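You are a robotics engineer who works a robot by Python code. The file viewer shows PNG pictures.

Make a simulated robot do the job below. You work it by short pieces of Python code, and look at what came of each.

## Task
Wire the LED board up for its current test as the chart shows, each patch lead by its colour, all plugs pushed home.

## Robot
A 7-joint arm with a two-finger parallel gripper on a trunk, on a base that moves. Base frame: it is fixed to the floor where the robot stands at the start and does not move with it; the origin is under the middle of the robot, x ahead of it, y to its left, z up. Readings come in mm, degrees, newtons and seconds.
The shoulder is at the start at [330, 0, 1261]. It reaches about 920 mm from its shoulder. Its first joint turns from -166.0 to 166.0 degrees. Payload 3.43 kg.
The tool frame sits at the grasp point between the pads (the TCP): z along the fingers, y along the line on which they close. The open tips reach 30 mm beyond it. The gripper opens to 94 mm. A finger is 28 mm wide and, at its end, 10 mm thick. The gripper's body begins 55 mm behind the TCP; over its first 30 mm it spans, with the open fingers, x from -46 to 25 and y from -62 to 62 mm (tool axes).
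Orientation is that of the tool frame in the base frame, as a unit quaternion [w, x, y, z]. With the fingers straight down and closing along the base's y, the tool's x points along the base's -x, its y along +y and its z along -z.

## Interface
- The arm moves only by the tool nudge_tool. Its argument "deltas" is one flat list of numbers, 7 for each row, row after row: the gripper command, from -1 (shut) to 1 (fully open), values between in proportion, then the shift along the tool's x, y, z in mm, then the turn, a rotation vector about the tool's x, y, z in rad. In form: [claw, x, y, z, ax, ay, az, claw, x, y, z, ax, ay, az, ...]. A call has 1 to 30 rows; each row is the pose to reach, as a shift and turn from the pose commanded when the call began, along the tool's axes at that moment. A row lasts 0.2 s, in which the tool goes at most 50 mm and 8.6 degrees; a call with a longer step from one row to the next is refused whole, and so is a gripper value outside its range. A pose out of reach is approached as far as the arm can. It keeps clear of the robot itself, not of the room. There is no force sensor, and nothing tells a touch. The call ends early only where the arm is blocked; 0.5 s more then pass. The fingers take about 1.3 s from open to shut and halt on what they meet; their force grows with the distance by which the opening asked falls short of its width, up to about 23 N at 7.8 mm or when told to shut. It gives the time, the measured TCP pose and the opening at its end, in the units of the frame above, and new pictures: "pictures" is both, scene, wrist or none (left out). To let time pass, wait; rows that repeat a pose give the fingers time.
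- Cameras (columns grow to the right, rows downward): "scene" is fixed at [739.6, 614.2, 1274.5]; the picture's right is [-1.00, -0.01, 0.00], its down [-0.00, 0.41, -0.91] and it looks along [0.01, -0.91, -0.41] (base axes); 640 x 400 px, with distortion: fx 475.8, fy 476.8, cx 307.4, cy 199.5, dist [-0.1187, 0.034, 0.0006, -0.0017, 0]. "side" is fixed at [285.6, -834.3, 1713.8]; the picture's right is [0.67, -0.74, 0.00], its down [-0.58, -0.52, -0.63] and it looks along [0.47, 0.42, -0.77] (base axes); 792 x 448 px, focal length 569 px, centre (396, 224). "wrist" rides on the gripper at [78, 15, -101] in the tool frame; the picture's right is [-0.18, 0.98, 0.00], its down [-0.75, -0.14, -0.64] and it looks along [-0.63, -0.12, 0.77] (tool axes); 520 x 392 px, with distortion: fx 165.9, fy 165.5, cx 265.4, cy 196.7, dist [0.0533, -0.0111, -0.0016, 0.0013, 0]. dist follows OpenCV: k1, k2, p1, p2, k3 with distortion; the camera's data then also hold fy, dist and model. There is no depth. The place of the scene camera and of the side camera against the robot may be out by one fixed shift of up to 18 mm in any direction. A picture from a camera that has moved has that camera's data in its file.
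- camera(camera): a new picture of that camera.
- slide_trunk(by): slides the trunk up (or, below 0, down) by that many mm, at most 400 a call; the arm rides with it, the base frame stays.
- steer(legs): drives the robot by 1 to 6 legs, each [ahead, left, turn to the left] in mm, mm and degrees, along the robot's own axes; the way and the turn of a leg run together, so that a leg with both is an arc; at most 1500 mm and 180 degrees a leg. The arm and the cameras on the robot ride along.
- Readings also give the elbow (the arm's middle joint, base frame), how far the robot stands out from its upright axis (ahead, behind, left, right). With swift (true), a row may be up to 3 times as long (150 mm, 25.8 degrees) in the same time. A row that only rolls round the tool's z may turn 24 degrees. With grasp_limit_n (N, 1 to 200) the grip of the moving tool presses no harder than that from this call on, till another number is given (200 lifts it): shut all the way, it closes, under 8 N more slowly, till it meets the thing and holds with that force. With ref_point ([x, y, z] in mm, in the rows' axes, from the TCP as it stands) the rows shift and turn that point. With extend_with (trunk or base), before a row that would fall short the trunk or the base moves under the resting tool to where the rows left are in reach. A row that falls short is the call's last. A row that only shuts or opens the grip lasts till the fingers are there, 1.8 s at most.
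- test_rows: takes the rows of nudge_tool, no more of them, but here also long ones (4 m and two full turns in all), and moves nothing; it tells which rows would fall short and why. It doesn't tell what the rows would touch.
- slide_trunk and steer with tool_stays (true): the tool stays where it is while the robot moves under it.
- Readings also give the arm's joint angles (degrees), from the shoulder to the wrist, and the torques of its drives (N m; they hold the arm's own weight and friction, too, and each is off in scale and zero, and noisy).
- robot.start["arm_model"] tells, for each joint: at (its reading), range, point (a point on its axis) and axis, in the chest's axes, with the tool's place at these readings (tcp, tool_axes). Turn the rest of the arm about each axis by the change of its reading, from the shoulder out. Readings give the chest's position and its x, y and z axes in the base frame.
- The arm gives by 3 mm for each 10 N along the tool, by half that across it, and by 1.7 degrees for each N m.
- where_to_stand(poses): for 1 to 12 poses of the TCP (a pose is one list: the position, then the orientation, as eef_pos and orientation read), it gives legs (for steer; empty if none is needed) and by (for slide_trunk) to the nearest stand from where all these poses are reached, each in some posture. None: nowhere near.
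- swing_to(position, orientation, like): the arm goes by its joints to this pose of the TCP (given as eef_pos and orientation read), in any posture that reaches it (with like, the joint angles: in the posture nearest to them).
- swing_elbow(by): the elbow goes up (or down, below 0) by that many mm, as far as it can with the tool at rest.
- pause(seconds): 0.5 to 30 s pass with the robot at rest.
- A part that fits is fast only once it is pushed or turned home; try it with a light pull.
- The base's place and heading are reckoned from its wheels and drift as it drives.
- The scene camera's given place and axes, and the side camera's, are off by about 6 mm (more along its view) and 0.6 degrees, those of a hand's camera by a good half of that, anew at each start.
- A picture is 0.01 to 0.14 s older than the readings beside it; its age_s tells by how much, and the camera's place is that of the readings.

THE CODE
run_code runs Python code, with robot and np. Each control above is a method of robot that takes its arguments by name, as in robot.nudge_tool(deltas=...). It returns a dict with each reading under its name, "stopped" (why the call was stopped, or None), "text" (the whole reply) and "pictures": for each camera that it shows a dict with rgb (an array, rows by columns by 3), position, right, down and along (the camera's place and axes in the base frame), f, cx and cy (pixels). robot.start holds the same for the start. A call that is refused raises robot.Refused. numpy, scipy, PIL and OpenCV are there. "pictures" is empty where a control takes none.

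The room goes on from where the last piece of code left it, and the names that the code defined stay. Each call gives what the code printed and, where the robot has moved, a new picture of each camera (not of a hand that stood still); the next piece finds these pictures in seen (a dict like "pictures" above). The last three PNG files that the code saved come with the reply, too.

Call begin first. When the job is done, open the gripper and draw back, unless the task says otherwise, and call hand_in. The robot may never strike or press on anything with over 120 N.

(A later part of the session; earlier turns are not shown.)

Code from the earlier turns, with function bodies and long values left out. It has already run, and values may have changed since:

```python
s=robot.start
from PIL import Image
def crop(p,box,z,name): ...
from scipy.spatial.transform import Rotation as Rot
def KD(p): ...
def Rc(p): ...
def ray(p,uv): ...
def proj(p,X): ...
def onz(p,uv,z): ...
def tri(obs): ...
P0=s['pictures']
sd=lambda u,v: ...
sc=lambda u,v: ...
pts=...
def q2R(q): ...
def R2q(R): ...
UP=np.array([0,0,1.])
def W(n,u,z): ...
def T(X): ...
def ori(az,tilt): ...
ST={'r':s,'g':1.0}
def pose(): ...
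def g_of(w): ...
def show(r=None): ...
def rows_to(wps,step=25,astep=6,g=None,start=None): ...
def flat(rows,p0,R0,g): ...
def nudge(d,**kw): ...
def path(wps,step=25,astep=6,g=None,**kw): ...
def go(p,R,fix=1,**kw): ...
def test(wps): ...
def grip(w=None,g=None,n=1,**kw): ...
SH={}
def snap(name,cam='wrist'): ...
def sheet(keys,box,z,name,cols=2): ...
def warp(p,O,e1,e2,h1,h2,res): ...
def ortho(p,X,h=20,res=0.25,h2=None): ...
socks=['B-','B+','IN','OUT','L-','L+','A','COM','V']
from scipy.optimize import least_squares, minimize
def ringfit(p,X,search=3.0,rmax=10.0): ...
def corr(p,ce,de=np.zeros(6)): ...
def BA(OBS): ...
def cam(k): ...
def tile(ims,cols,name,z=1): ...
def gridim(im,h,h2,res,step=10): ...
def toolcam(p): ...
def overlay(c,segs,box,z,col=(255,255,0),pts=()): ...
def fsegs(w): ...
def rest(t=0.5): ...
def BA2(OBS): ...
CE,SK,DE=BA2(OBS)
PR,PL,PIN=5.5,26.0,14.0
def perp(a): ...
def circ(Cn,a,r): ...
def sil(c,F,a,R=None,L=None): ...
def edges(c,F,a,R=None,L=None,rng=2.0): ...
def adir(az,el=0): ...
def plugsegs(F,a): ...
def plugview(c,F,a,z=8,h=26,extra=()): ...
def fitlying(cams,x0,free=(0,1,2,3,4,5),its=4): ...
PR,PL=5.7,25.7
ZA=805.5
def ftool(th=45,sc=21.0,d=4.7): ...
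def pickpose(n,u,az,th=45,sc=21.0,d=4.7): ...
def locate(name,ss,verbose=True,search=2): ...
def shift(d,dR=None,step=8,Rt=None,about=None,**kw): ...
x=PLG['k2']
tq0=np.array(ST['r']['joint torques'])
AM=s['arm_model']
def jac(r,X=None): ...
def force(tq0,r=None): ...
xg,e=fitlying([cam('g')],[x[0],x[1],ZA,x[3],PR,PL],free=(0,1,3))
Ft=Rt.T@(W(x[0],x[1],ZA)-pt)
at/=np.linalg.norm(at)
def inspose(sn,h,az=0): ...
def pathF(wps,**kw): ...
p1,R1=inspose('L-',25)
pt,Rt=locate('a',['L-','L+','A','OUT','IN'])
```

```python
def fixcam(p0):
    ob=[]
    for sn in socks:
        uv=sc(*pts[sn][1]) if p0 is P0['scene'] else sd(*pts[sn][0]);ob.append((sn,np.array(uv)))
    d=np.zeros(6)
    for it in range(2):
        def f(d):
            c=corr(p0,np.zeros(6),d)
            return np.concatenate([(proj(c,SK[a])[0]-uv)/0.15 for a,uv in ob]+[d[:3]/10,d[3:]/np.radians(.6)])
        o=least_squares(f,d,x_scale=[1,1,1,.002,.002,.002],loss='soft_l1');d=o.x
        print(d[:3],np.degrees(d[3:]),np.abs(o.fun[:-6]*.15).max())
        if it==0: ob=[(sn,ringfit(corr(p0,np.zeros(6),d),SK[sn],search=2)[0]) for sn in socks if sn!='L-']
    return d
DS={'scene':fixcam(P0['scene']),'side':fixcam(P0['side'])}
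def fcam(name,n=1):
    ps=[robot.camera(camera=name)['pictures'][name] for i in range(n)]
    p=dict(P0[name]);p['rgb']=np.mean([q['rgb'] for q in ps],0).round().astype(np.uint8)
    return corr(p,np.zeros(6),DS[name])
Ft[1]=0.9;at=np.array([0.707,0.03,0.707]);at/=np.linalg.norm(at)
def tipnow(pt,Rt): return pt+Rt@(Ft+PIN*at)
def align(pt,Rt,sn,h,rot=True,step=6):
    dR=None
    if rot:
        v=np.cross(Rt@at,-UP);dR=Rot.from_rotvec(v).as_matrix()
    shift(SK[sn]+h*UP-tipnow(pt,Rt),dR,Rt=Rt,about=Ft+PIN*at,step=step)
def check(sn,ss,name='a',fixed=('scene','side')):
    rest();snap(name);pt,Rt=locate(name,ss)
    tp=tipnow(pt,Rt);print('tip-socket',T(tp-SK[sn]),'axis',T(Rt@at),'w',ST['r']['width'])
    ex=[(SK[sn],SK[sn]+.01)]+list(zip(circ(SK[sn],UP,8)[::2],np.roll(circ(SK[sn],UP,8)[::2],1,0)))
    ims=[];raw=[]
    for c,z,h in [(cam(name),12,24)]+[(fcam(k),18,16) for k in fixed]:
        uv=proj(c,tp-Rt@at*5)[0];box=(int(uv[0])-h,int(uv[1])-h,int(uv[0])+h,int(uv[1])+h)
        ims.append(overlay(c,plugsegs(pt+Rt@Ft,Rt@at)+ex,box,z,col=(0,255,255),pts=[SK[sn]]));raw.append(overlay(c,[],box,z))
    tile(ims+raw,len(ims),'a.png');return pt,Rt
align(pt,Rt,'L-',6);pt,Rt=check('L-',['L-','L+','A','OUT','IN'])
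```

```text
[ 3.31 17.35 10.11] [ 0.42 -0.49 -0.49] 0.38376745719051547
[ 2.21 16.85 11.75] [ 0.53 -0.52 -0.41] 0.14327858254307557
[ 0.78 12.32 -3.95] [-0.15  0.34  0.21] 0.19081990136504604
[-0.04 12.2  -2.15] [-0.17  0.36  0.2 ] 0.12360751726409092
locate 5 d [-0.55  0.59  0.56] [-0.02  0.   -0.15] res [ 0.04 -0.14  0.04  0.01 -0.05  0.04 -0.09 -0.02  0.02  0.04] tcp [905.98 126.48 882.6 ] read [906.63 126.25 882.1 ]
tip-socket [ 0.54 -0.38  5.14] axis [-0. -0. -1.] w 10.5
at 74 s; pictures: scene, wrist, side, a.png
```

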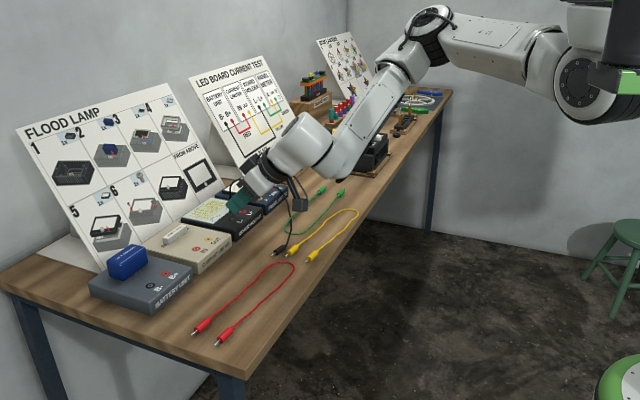

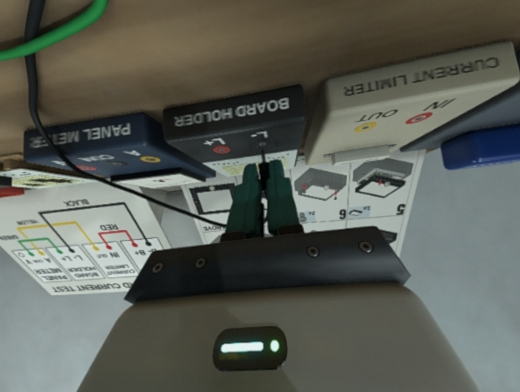

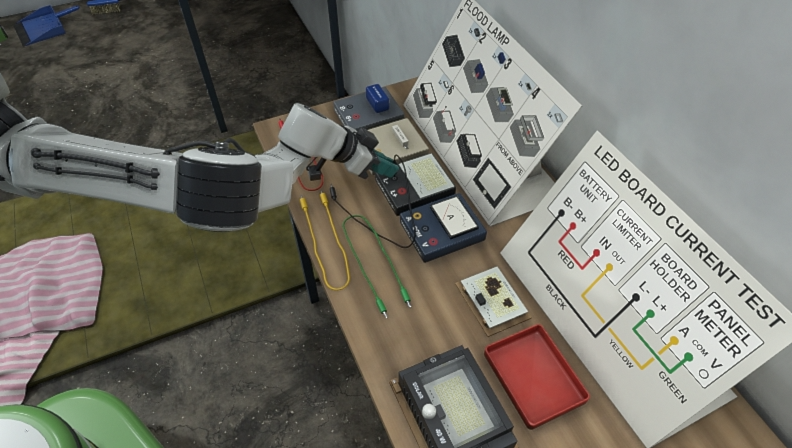

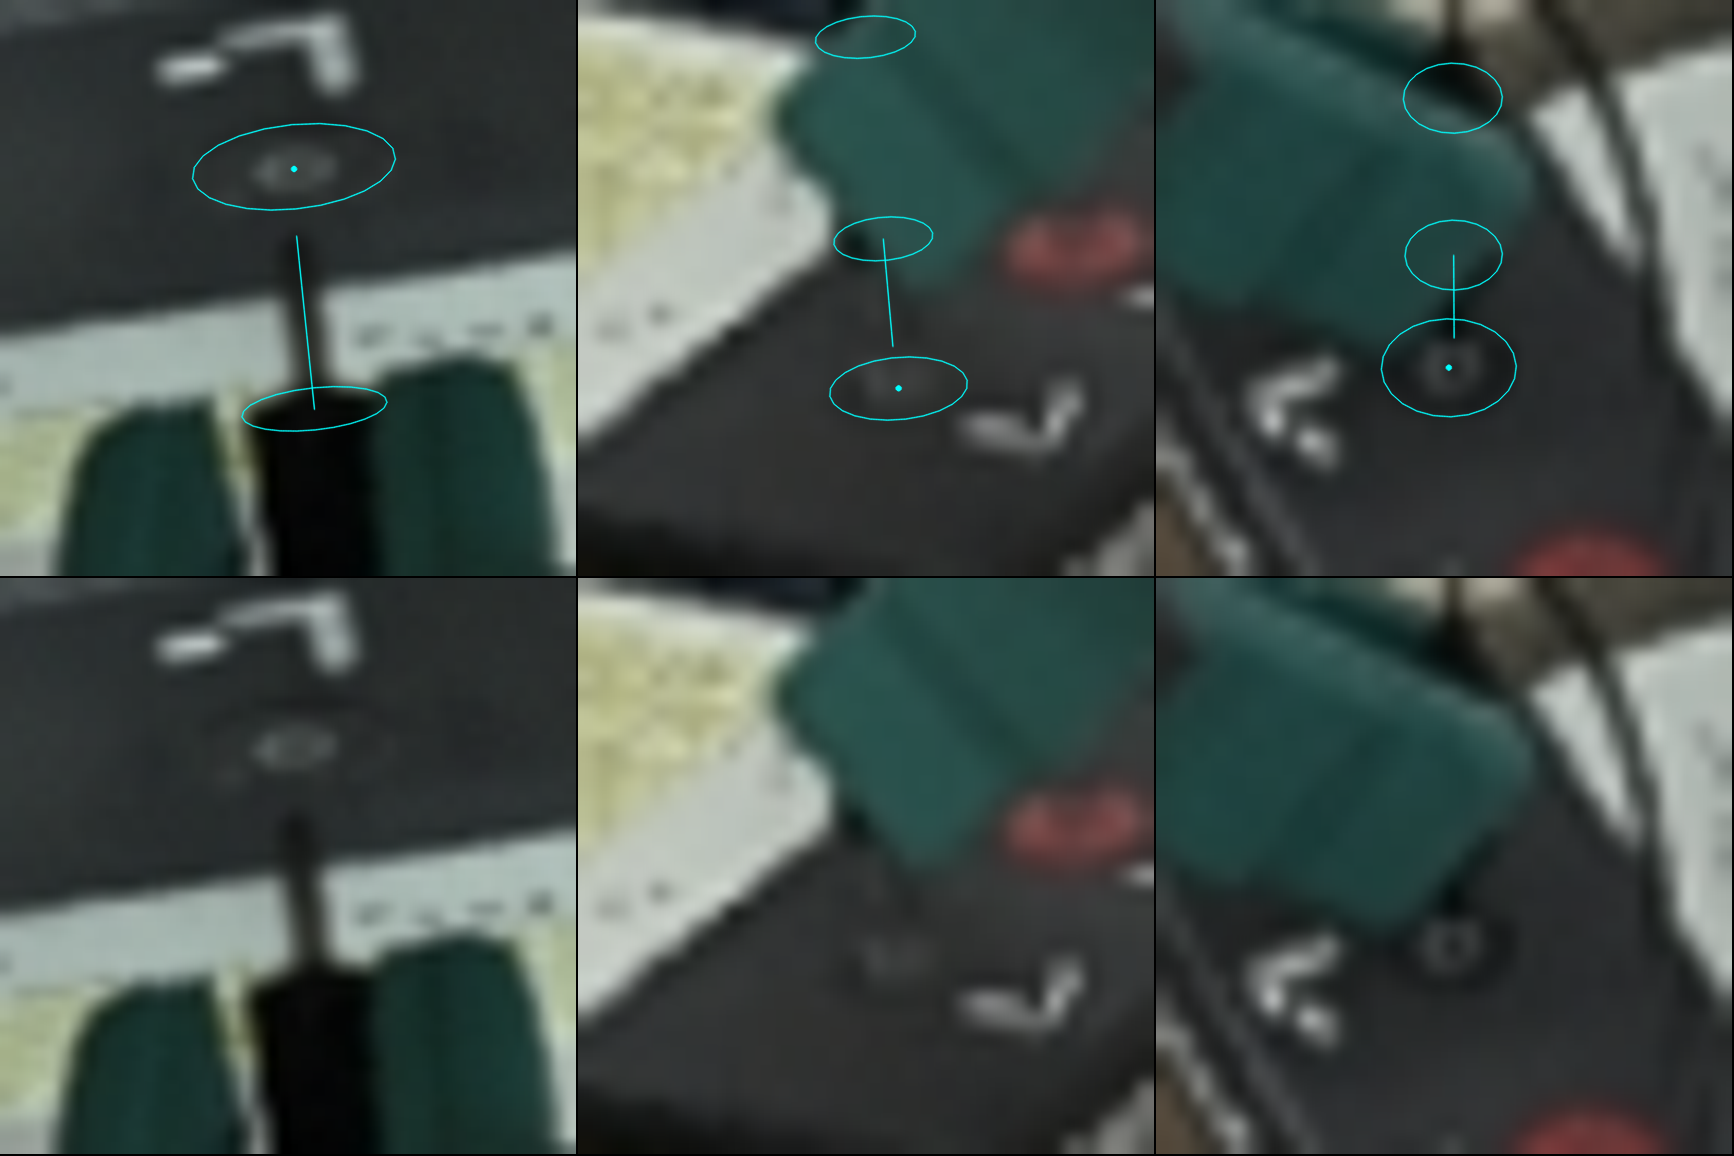

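```python
align(pt,Rt,'L-',2,rot=False);rest();snap('a');pt,Rt=locate('a',['L-','L+','A','OUT','IN']);print(T(tipnow(pt,Rt)-SK['L-']))
tq0=np.array(ST['r']['joint torques'])
def descend(sn,ss,steps,flim,lat=False):
    global pt,Rt
    for dz in steps:
        d=-dz*UP
        if lat:
            e=SK[sn]-tipnow(pt,Rt);e[2]=0;d=d+0.6*e
        shift(d,Rt=Rt);rest();snap('a');pt,Rt=locate('a',ss,False);F=force(tq0)
        print('dz',dz,'tip',T(tipnow(pt,Rt)-SK[sn]),'F',F,'w',ST['r']['width'])
        if F[2]>flim or np.hypot(*F[:2])>flim or ST['r']['stopped']:break
SS=['L+','A','OUT','IN']
descend('L-',SS,[1.5,1.5,1.5,1.5],5)
pt,Rt=check('L-',SS)
```

```text
locate 5 d [0.12 0.6  0.71] [ 0.02 -0.03 -0.05] res [-0.23 -0.2   0.1  -0.01 -0.01  0.07  0.07 -0.03 -0.02  0.15] tcp [904.91 125.86 879.37] read [904.82 125.14 878.6 ]
[-0.44 -0.93  1.96]
dz 1.5 tip [-0.18 -0.08 -0.04] F [ 0.4  -0.03 -0.21] w 10.5
dz 1.5 tip [ 0.   -0.05 -1.48] F [-1.82 -0.11  1.35] w 10.5
dz 1.5 tip [ 0.18  0.24 -3.37] F [-1.03  0.29  3.14] w 10.6
dz 1.5 tip [ 0.24  0.36 -3.88] F [-1.31  0.34  3.91] w 10.5
locate 4 d [0.3  0.58 0.2 ] [ 0.03 -0.02 -0.07] res [ 0.04 -0.08 -0.02  0.05 -0.02 -0.08  0.01  0.14] tcp [905.47 127.18 873.47] read [905.83 127.33 874.3 ]
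tip-socket [ 0.24  0.37 -3.89] axis [ 0. -0. -1.] w 10.5
at 81 s; pictures: scene, wrist, side, a.png
```

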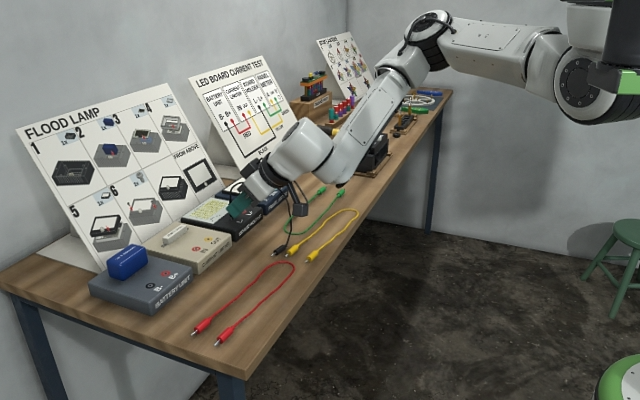

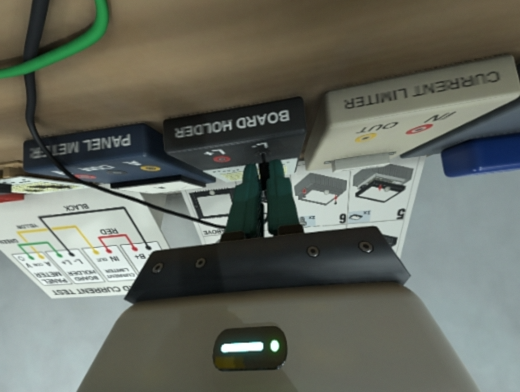

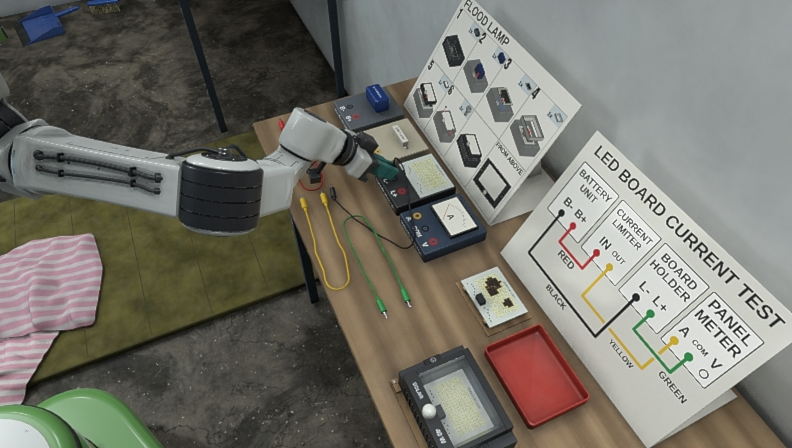

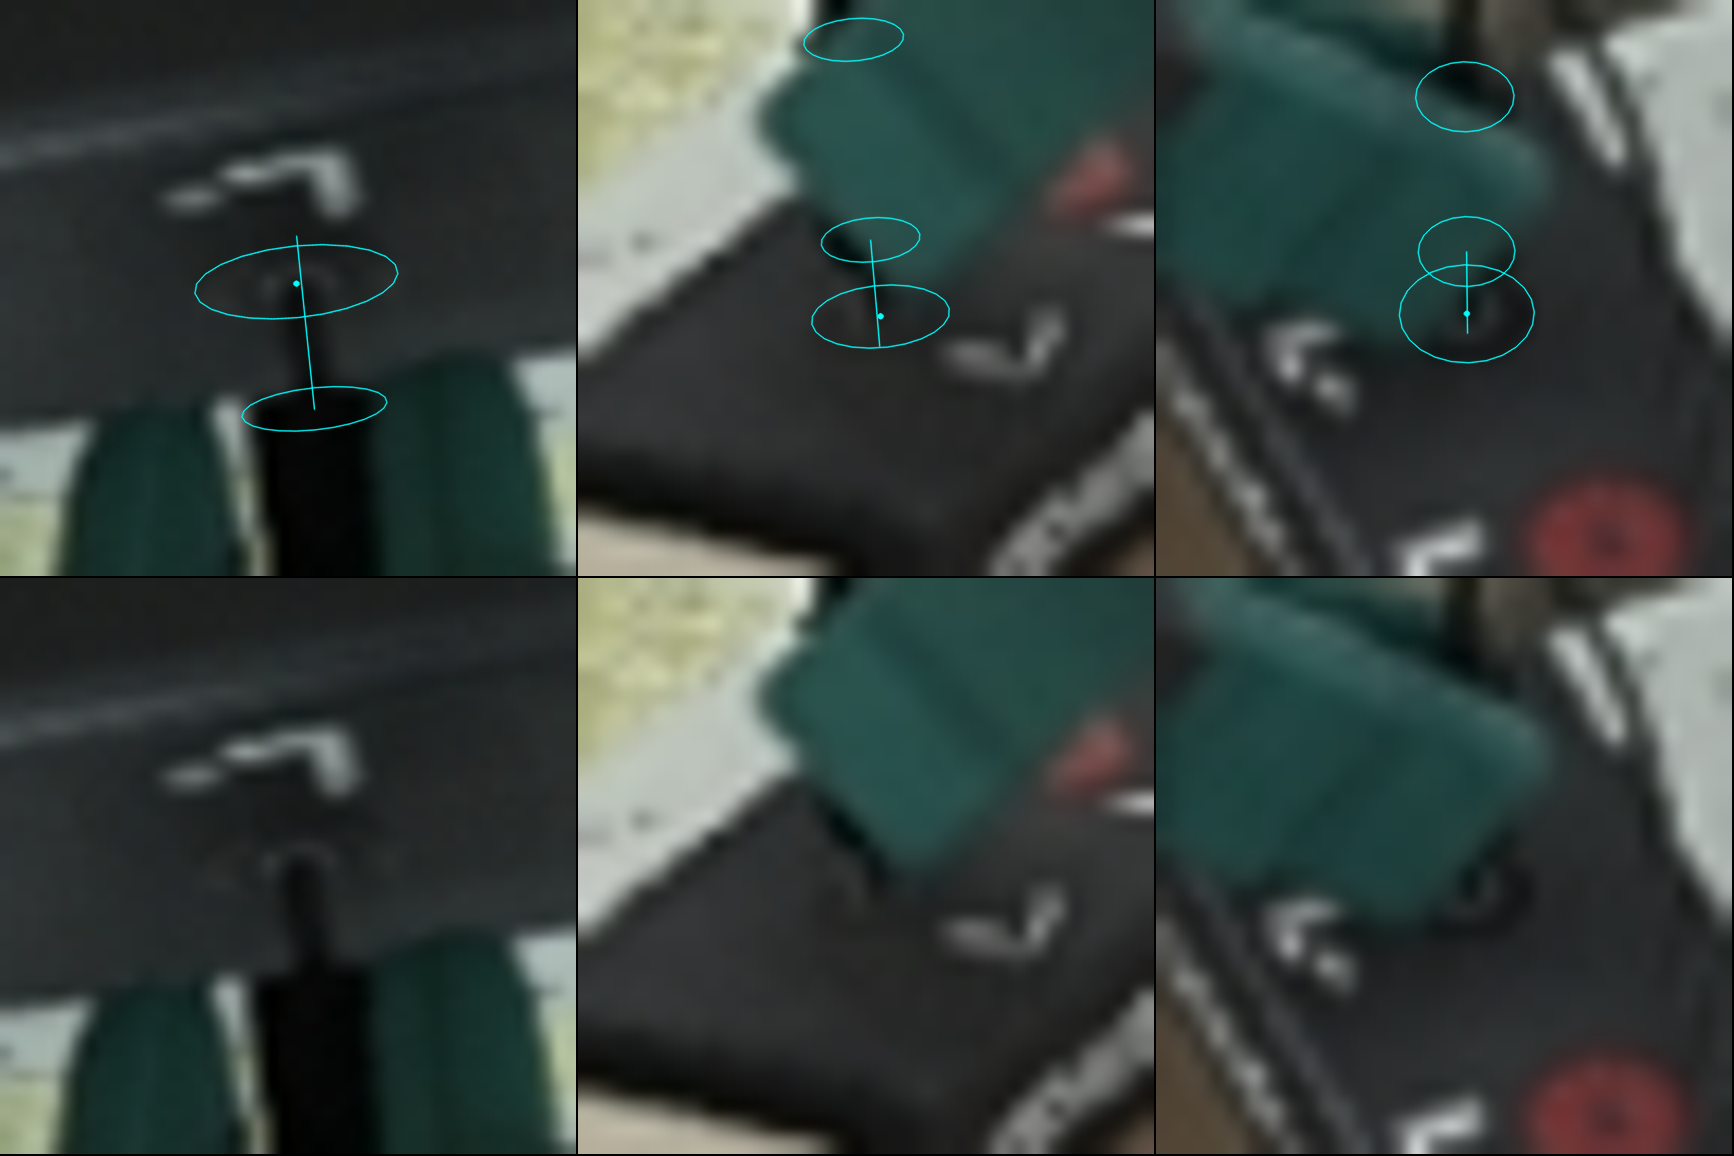

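```python
descend('L-',SS,[2,2,2,2,1.5,1.5,1.5],18)
pt,Rt=check('L-',SS)
```

```text
dz 2 tip [ 0.41  0.27 -5.97] F [ 0.13 -0.19  2.71] w 10.5
dz 2 tip [ 0.32  0.36 -7.66] F [ 0.37 -0.26  4.72] w 10.5
dz 2 tip [-0.    0.55 -8.42] F [-0.2   0.27  7.62] w 10.5
dz 2 tip [ 0.01  0.39 -9.13] F [ 0.13 -0.94  9.07] w 10.5
dz 1.5 tip [ 0.23  0.35 -9.52] F [-1.41 -0.54 10.18] w 10.5
dz 1.5 tip [  0.52   0.32 -10.14] F [-2.39 -0.43 12.11] w 10.5
dz 1.5 tip [  0.8    0.18 -13.56] F [0.68 0.71 9.11] w 10.5
skip A 0.45
skip IN 0.38
locate 2 d [ 0.47 -1.34 -0.82] [-0.06  0.04 -0.01] res [ 0.    0.01 -0.01 -0.02] tcp [905.47 126.94 863.41] read [904.31 127.32 863.6 ]
tip-socket [  0.79   0.21 -13.64] axis [ 0.01 -0.   -1.  ] w 10.5
at 88 s; pictures: scene, wrist, side, a.png
```

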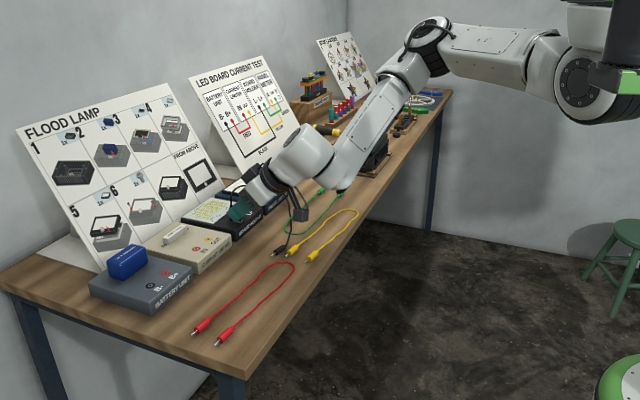

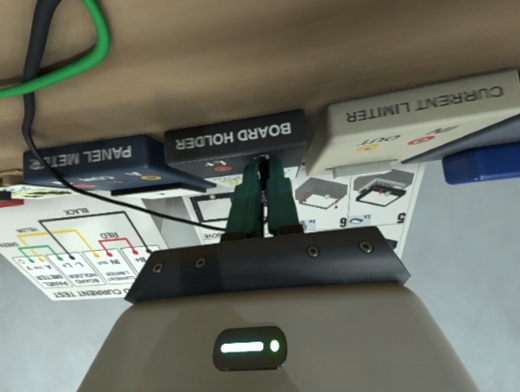

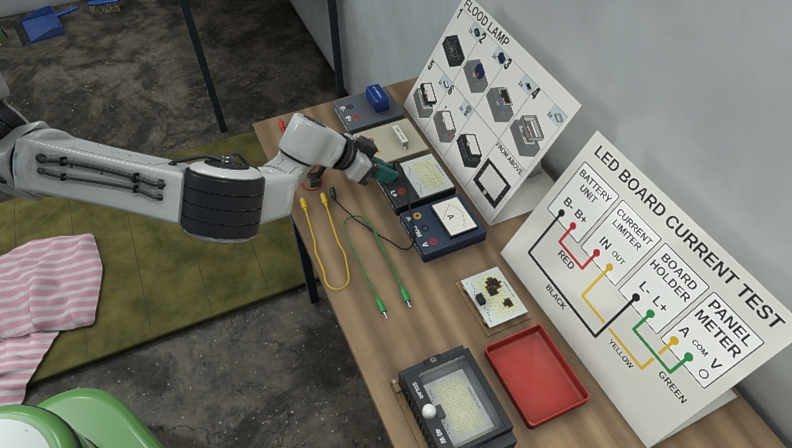

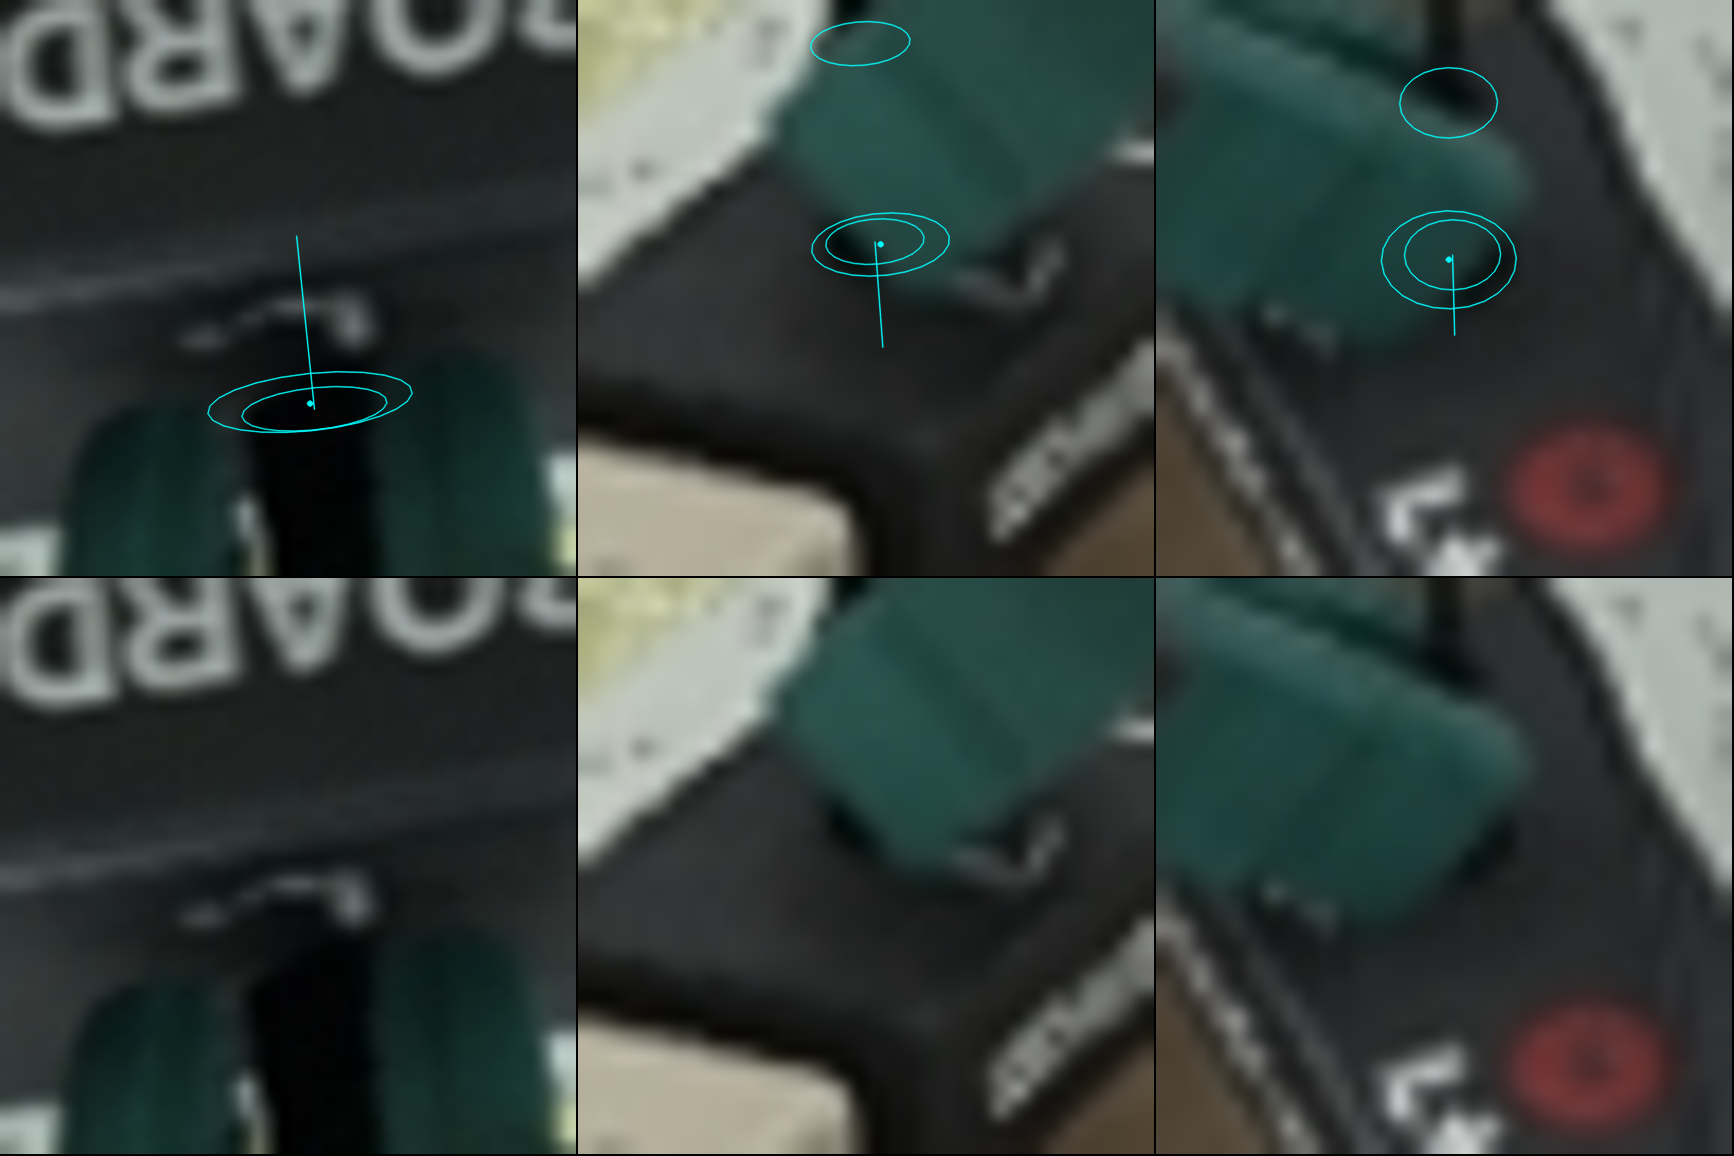

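```python
descend('L-',SS,[1.5,1.5,1.5],17)
descend('L-',SS,[-3,-3,-2],30)
```

```text
dz 1.5 tip [  0.7    0.32 -14.14] F [-1.75  0.15 11.21] w 10.5
dz 1.5 tip [  0.94   0.35 -14.26] F [ 0.59  0.59 14.09] w 10.5
dz 1.5 tip [  1.02   0.38 -14.28] F [ 0.48  0.39 15.51] w 10.6
dz -3 tip [  0.64   0.3  -14.22] F [1.17 0.67 9.62] w 10.6
dz -3 tip [  0.47   0.27 -14.24] F [2.99 1.29 3.82] w 10.6
dz -2 tip [  0.05   0.17 -14.19] F [ 3.89  1.54 -0.96] w 10.6
at 94 s; pictures: scene, wrist, side
```

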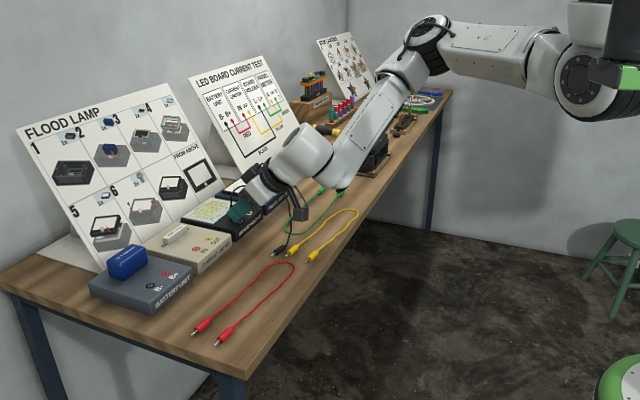

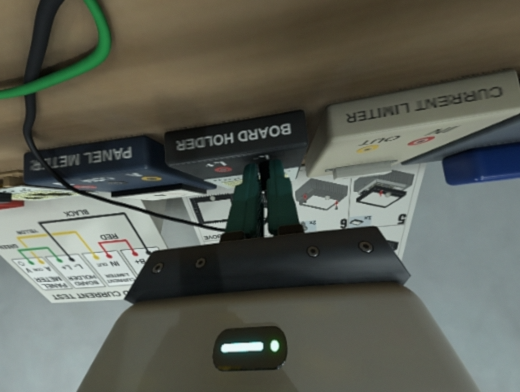

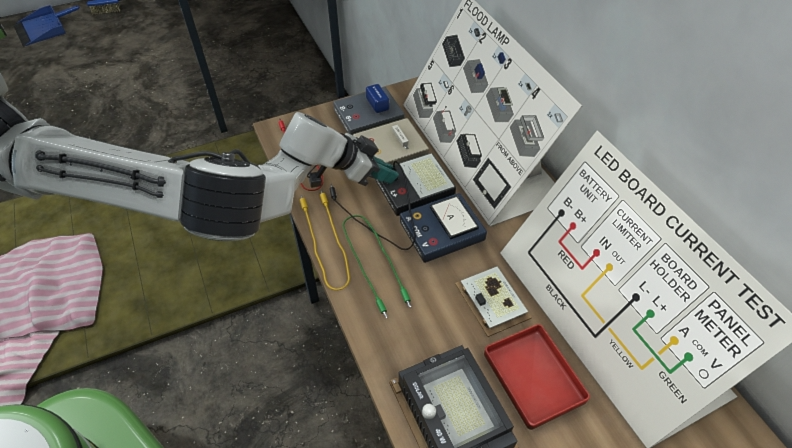

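```python
descend('L-',SS,[-1.5],30)
descend('L-',SS,[1.5],30)
grip(22);shift(-Rt[:,2]*45,Rt=Rt,step=8);rest();snap('a');pt,Rt=locate('a',SS)
tile([plugview(cam('a'),SK['L-'],-UP,10,35)],1,'a.png')
crop(fcam('scene'),(180,130,360,280),6,'b.png')
```

```text
dz -1.5 tip [ -0.26   0.17 -14.13] F [ 2.73  1.58 -2.03] w 10.6
dz 1.5 tip [ -0.2    0.19 -14.12] F [ 3.88  1.66 -0.95] w 10.6
locate 4 d [ 0.32 -0.31  0.31] [ 0.   -0.02 -0.03] res [ 0.03 -0.01 -0.01  0.02 -0.04 -0.11  0.02  0.1 ] tcp [872.73 128.   895.58] read [872.77 128.71 895.4 ]
at 98 s; pictures: scene, wrist, side, a.png, b.png
```

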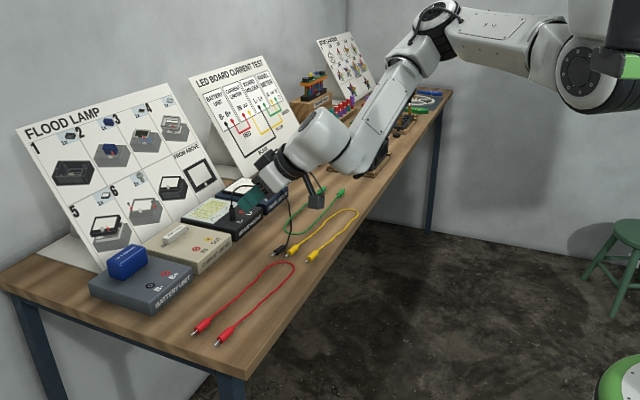

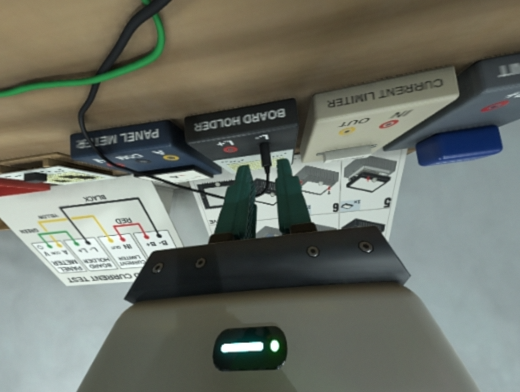

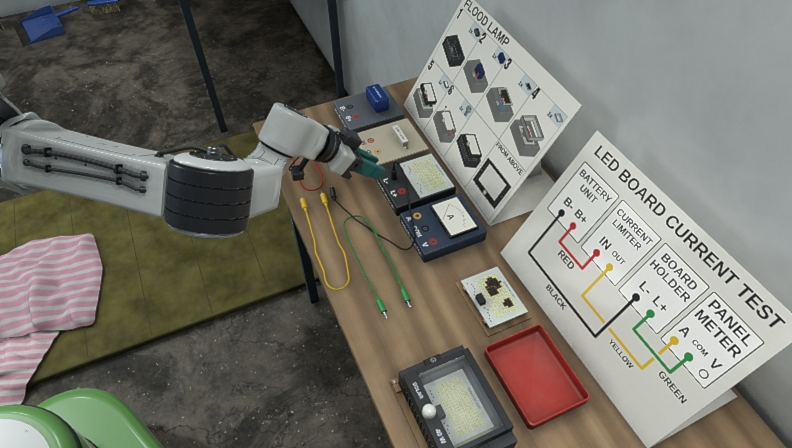

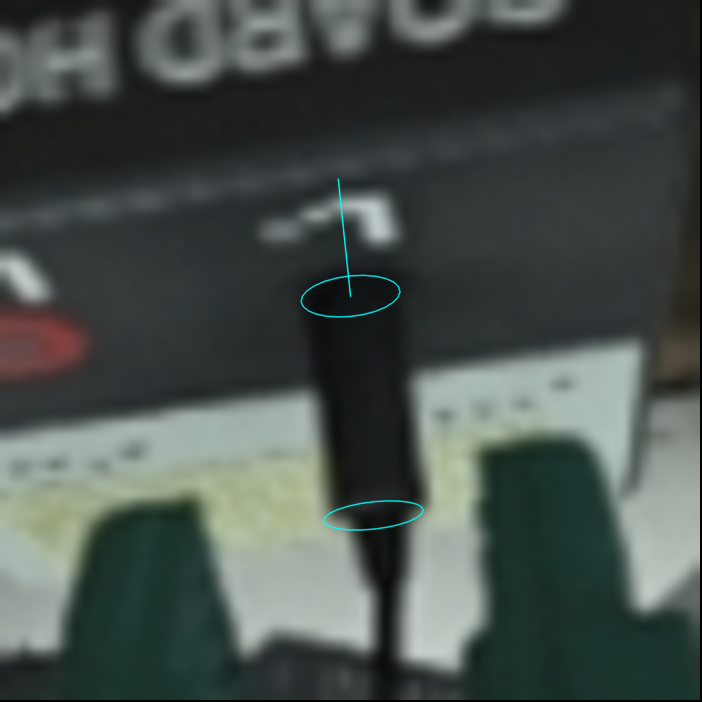

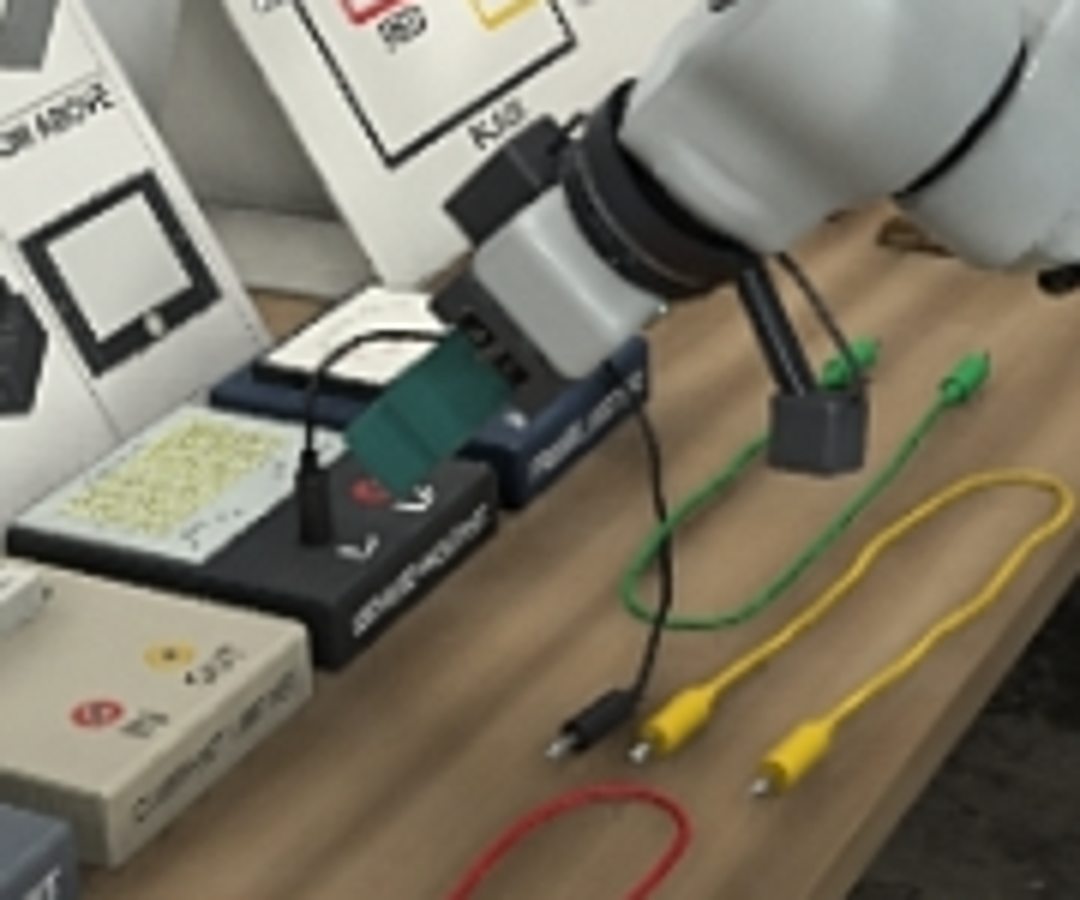

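```python
p0,R0=pose()
path([(W(820,135,950),R0),(W(805,150,950),ori(-45,0)),(W(803,140,900),ori(-93,-45))]);rest();show();snap('h')
pt,Rt=locate('h',['IN','OUT','B+'])
Image.fromarray(gridim(ortho(cam('h'),W(790,160,ZA),50,0.1,60),50,60,0.1)).save('a.png')
```

```text
t 104.5 tcp(n,u,z) [804.71 139.68 900.7 ] zt [ 0.04  0.7  -0.71] w 22.4 q [84.6, 83.5, -101.7, 106.1, 117.2, -49.9, 123.0] elb [400.5, -364.8, 1146.0] stopped None
skip B+ 0.43
locate 2 d [ 0.34 -0.11  0.35] [ 0.01 -0.03 -0.04] res [ 0.03 -0.02 -0.02  0.02] tcp [802.47 139.94 900.09] read [804.71 139.68 900.7 ]
at 105 s; pictures: scene, wrist, side, a.png
```

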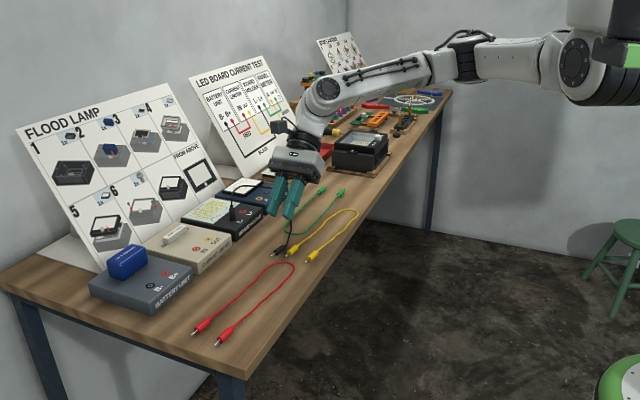

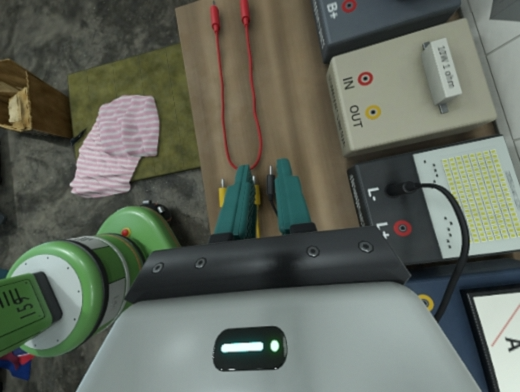

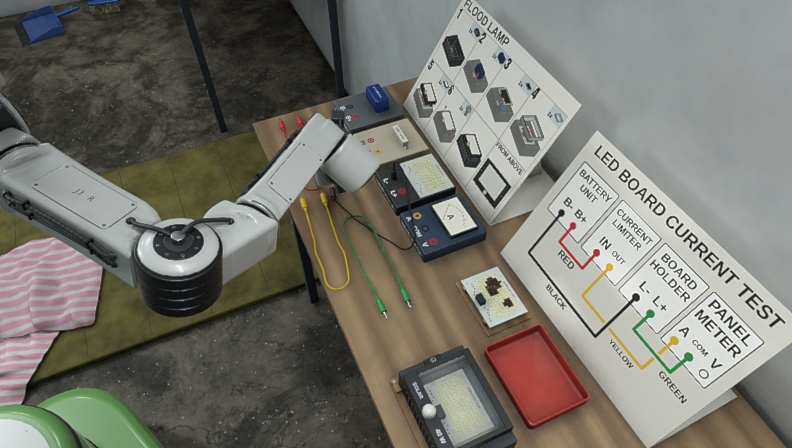

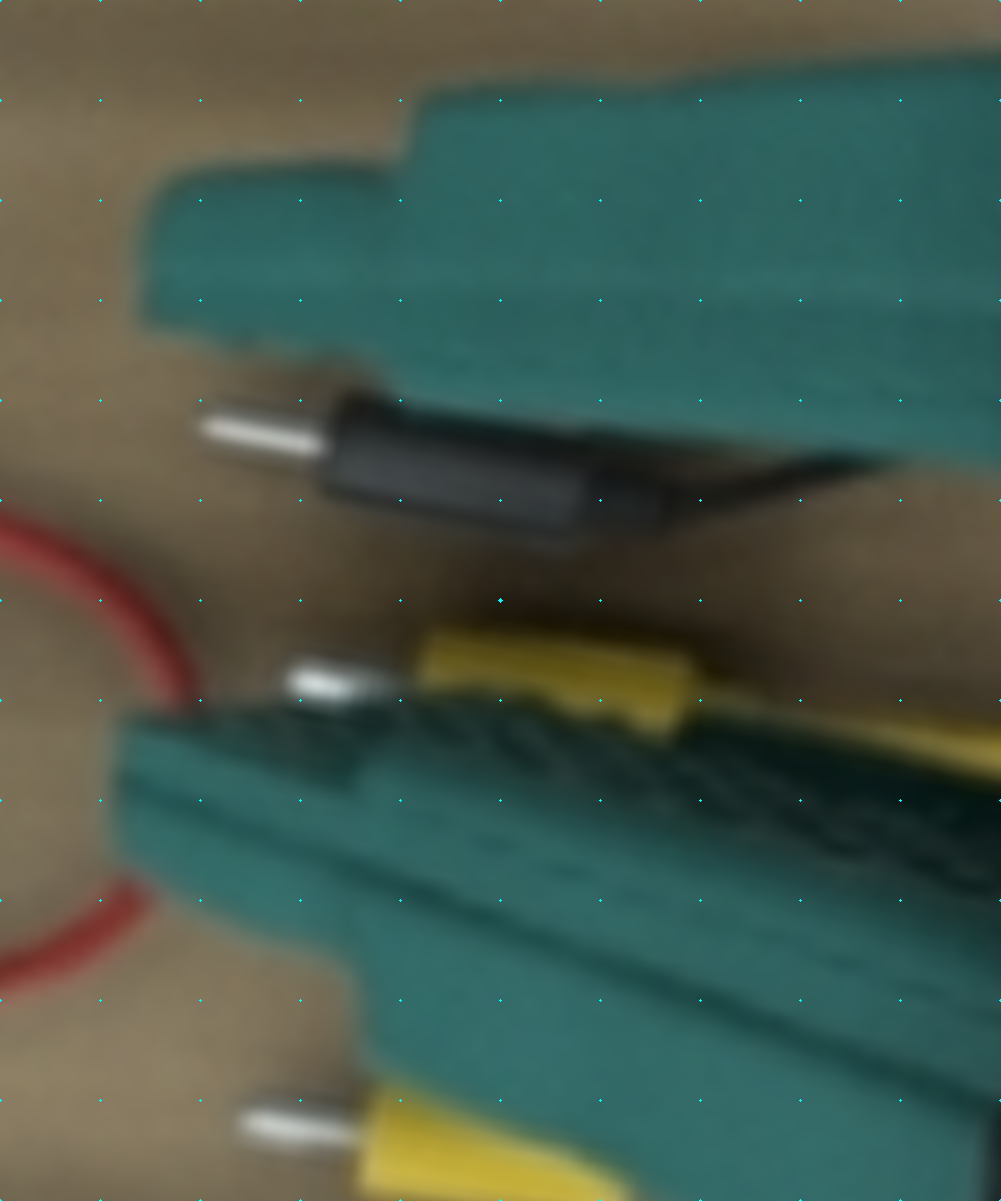

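```python
go(W(797,95,885),ori(-100,-45),fix=0);rest();show();snap('h')
pt,Rt=locate('h',['IN','OUT','L+'])
xk,e=fitlying([cam('h')],[805.6,177,ZA,80,PR,PL],free=(0,1,3));print(xk,e)
xy,e=fitlying([cam('h')],[781,167.3,ZA,84,PR,PL],free=(0,1,3));print(xy,e)
tile([plugview(cam('h'),W(*xk[:3]),adir(xk[3]),12,35,extra=plugsegs(W(*xy[:3]),adir(xy[3])))],1,'a.png')
```

```text
t 105.8 tcp(n,u,z) [795.51  94.73 884.8 ] zt [ 0.12  0.7  -0.71] w 22.4 q [90.8, 82.8, -104.0, 107.7, 115.1, -46.8, 124.6] elb [359.7, -367.4, 1138.4] stopped None
locate 3 d [-0.4   0.53 -0.52] [ 0.05  0.01 -0.  ] res [ 0.02 -0.03 -0.01  0.05 -0.   -0.01] tcp [794.03  95.54 884.72] read [795.51  94.73 884.8 ]
[805.58 176.74 805.5   80.18   5.7   25.7 ] 0.09839287256645318
[780.75 167.58 805.5   85.32   5.7   25.7 ] 0.10412521375236805
at 106 s; pictures: scene, wrist, side, a.png
```

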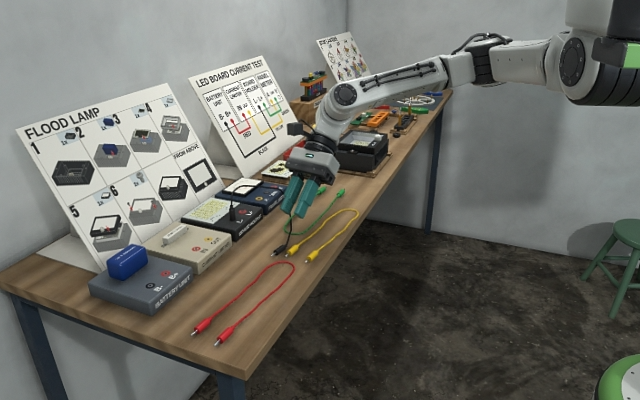

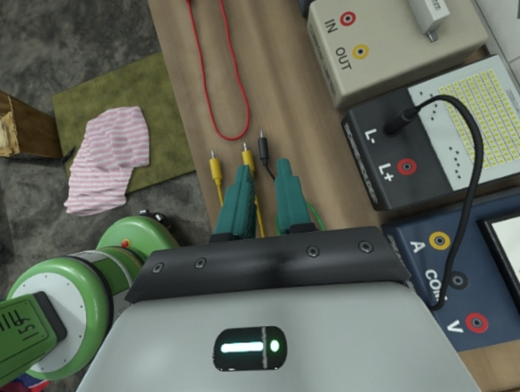

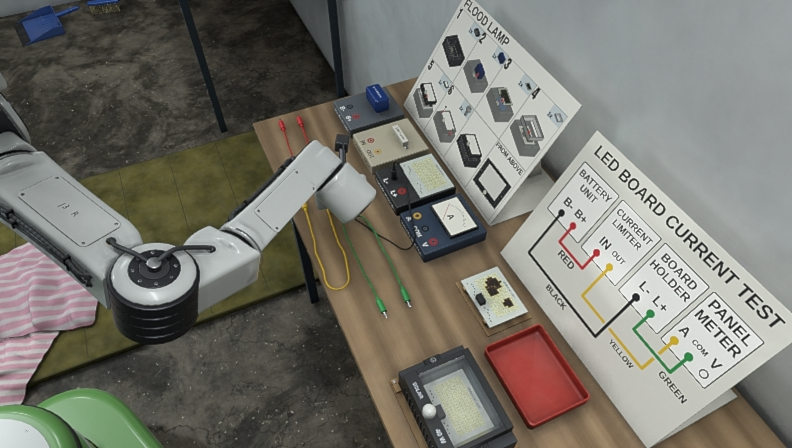

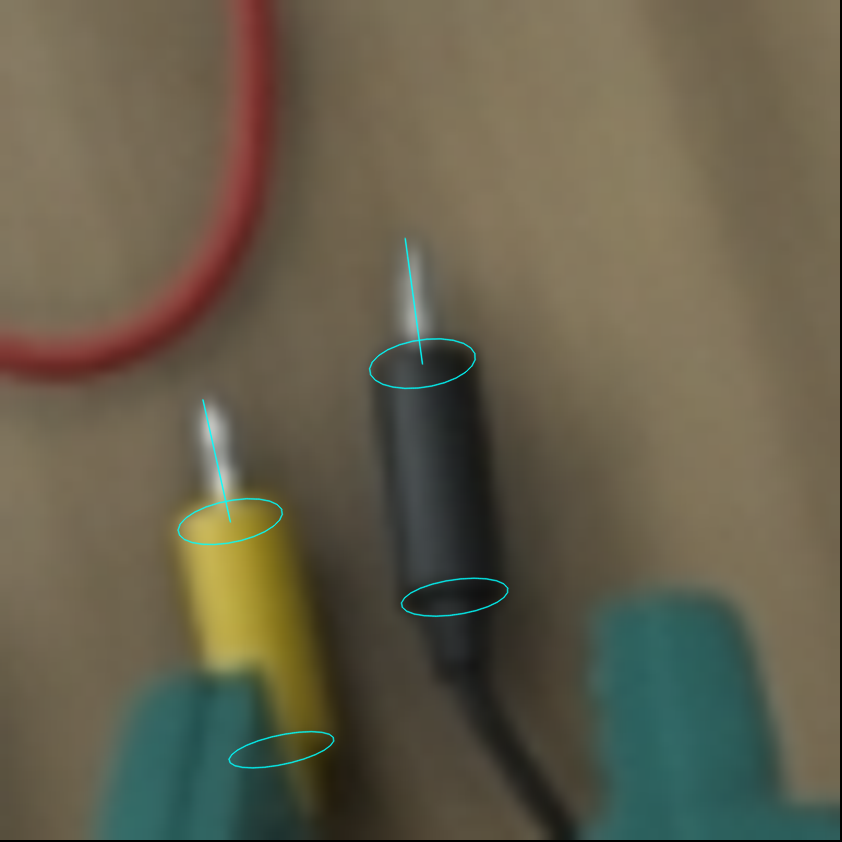

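```python
x=xk.copy();x[3]=79.8
pp,Rp=pickpose(x[0],x[1],x[3],d=5.1);pp=pp+Rp[:,1]*1.8;print(T(pp))
grip(15)
SP=['IN','OUT','L+']
def servo(pp,Rp,ss,name='h',step=8,rot=True):
    global pt,Rt
    shift(pp-pt,Rp@Rt.T if rot else None,Rt=Rt,step=step);rest();snap(name);pt,Rt=locate(name,ss,False)
    print('err',T(pp-pt),'rot',np.degrees(T(Rot.from_matrix(Rp@Rt.T).as_rotvec())),'w',ST['r']['width'])
servo(pp+25*UP,Rp,SP);servo(pp+12*UP,Rp,SP);servo(pp+12*UP,Rp,SP)
tile([plugview(cam('h'),W(*x[:3]),adir(x[3]),12,35)],1,'a.png')
crop(fcam('scene'),(240,190,340,290),8,'b.png')
```

```text
[801.63 144.62 831.51]
err [-0.16  0.28 -0.  ] rot [-0.19 -0.13 -0.19] w 15.4
err [0.26 0.85 0.02] rot [ 0.33 -0.02  0.32] w 15.4
err [-0.79 -0.23  0.14] rot [-0.13 -0.11 -0.19] w 15.4
at 111 s; pictures: scene, wrist, side, a.png, b.png
```

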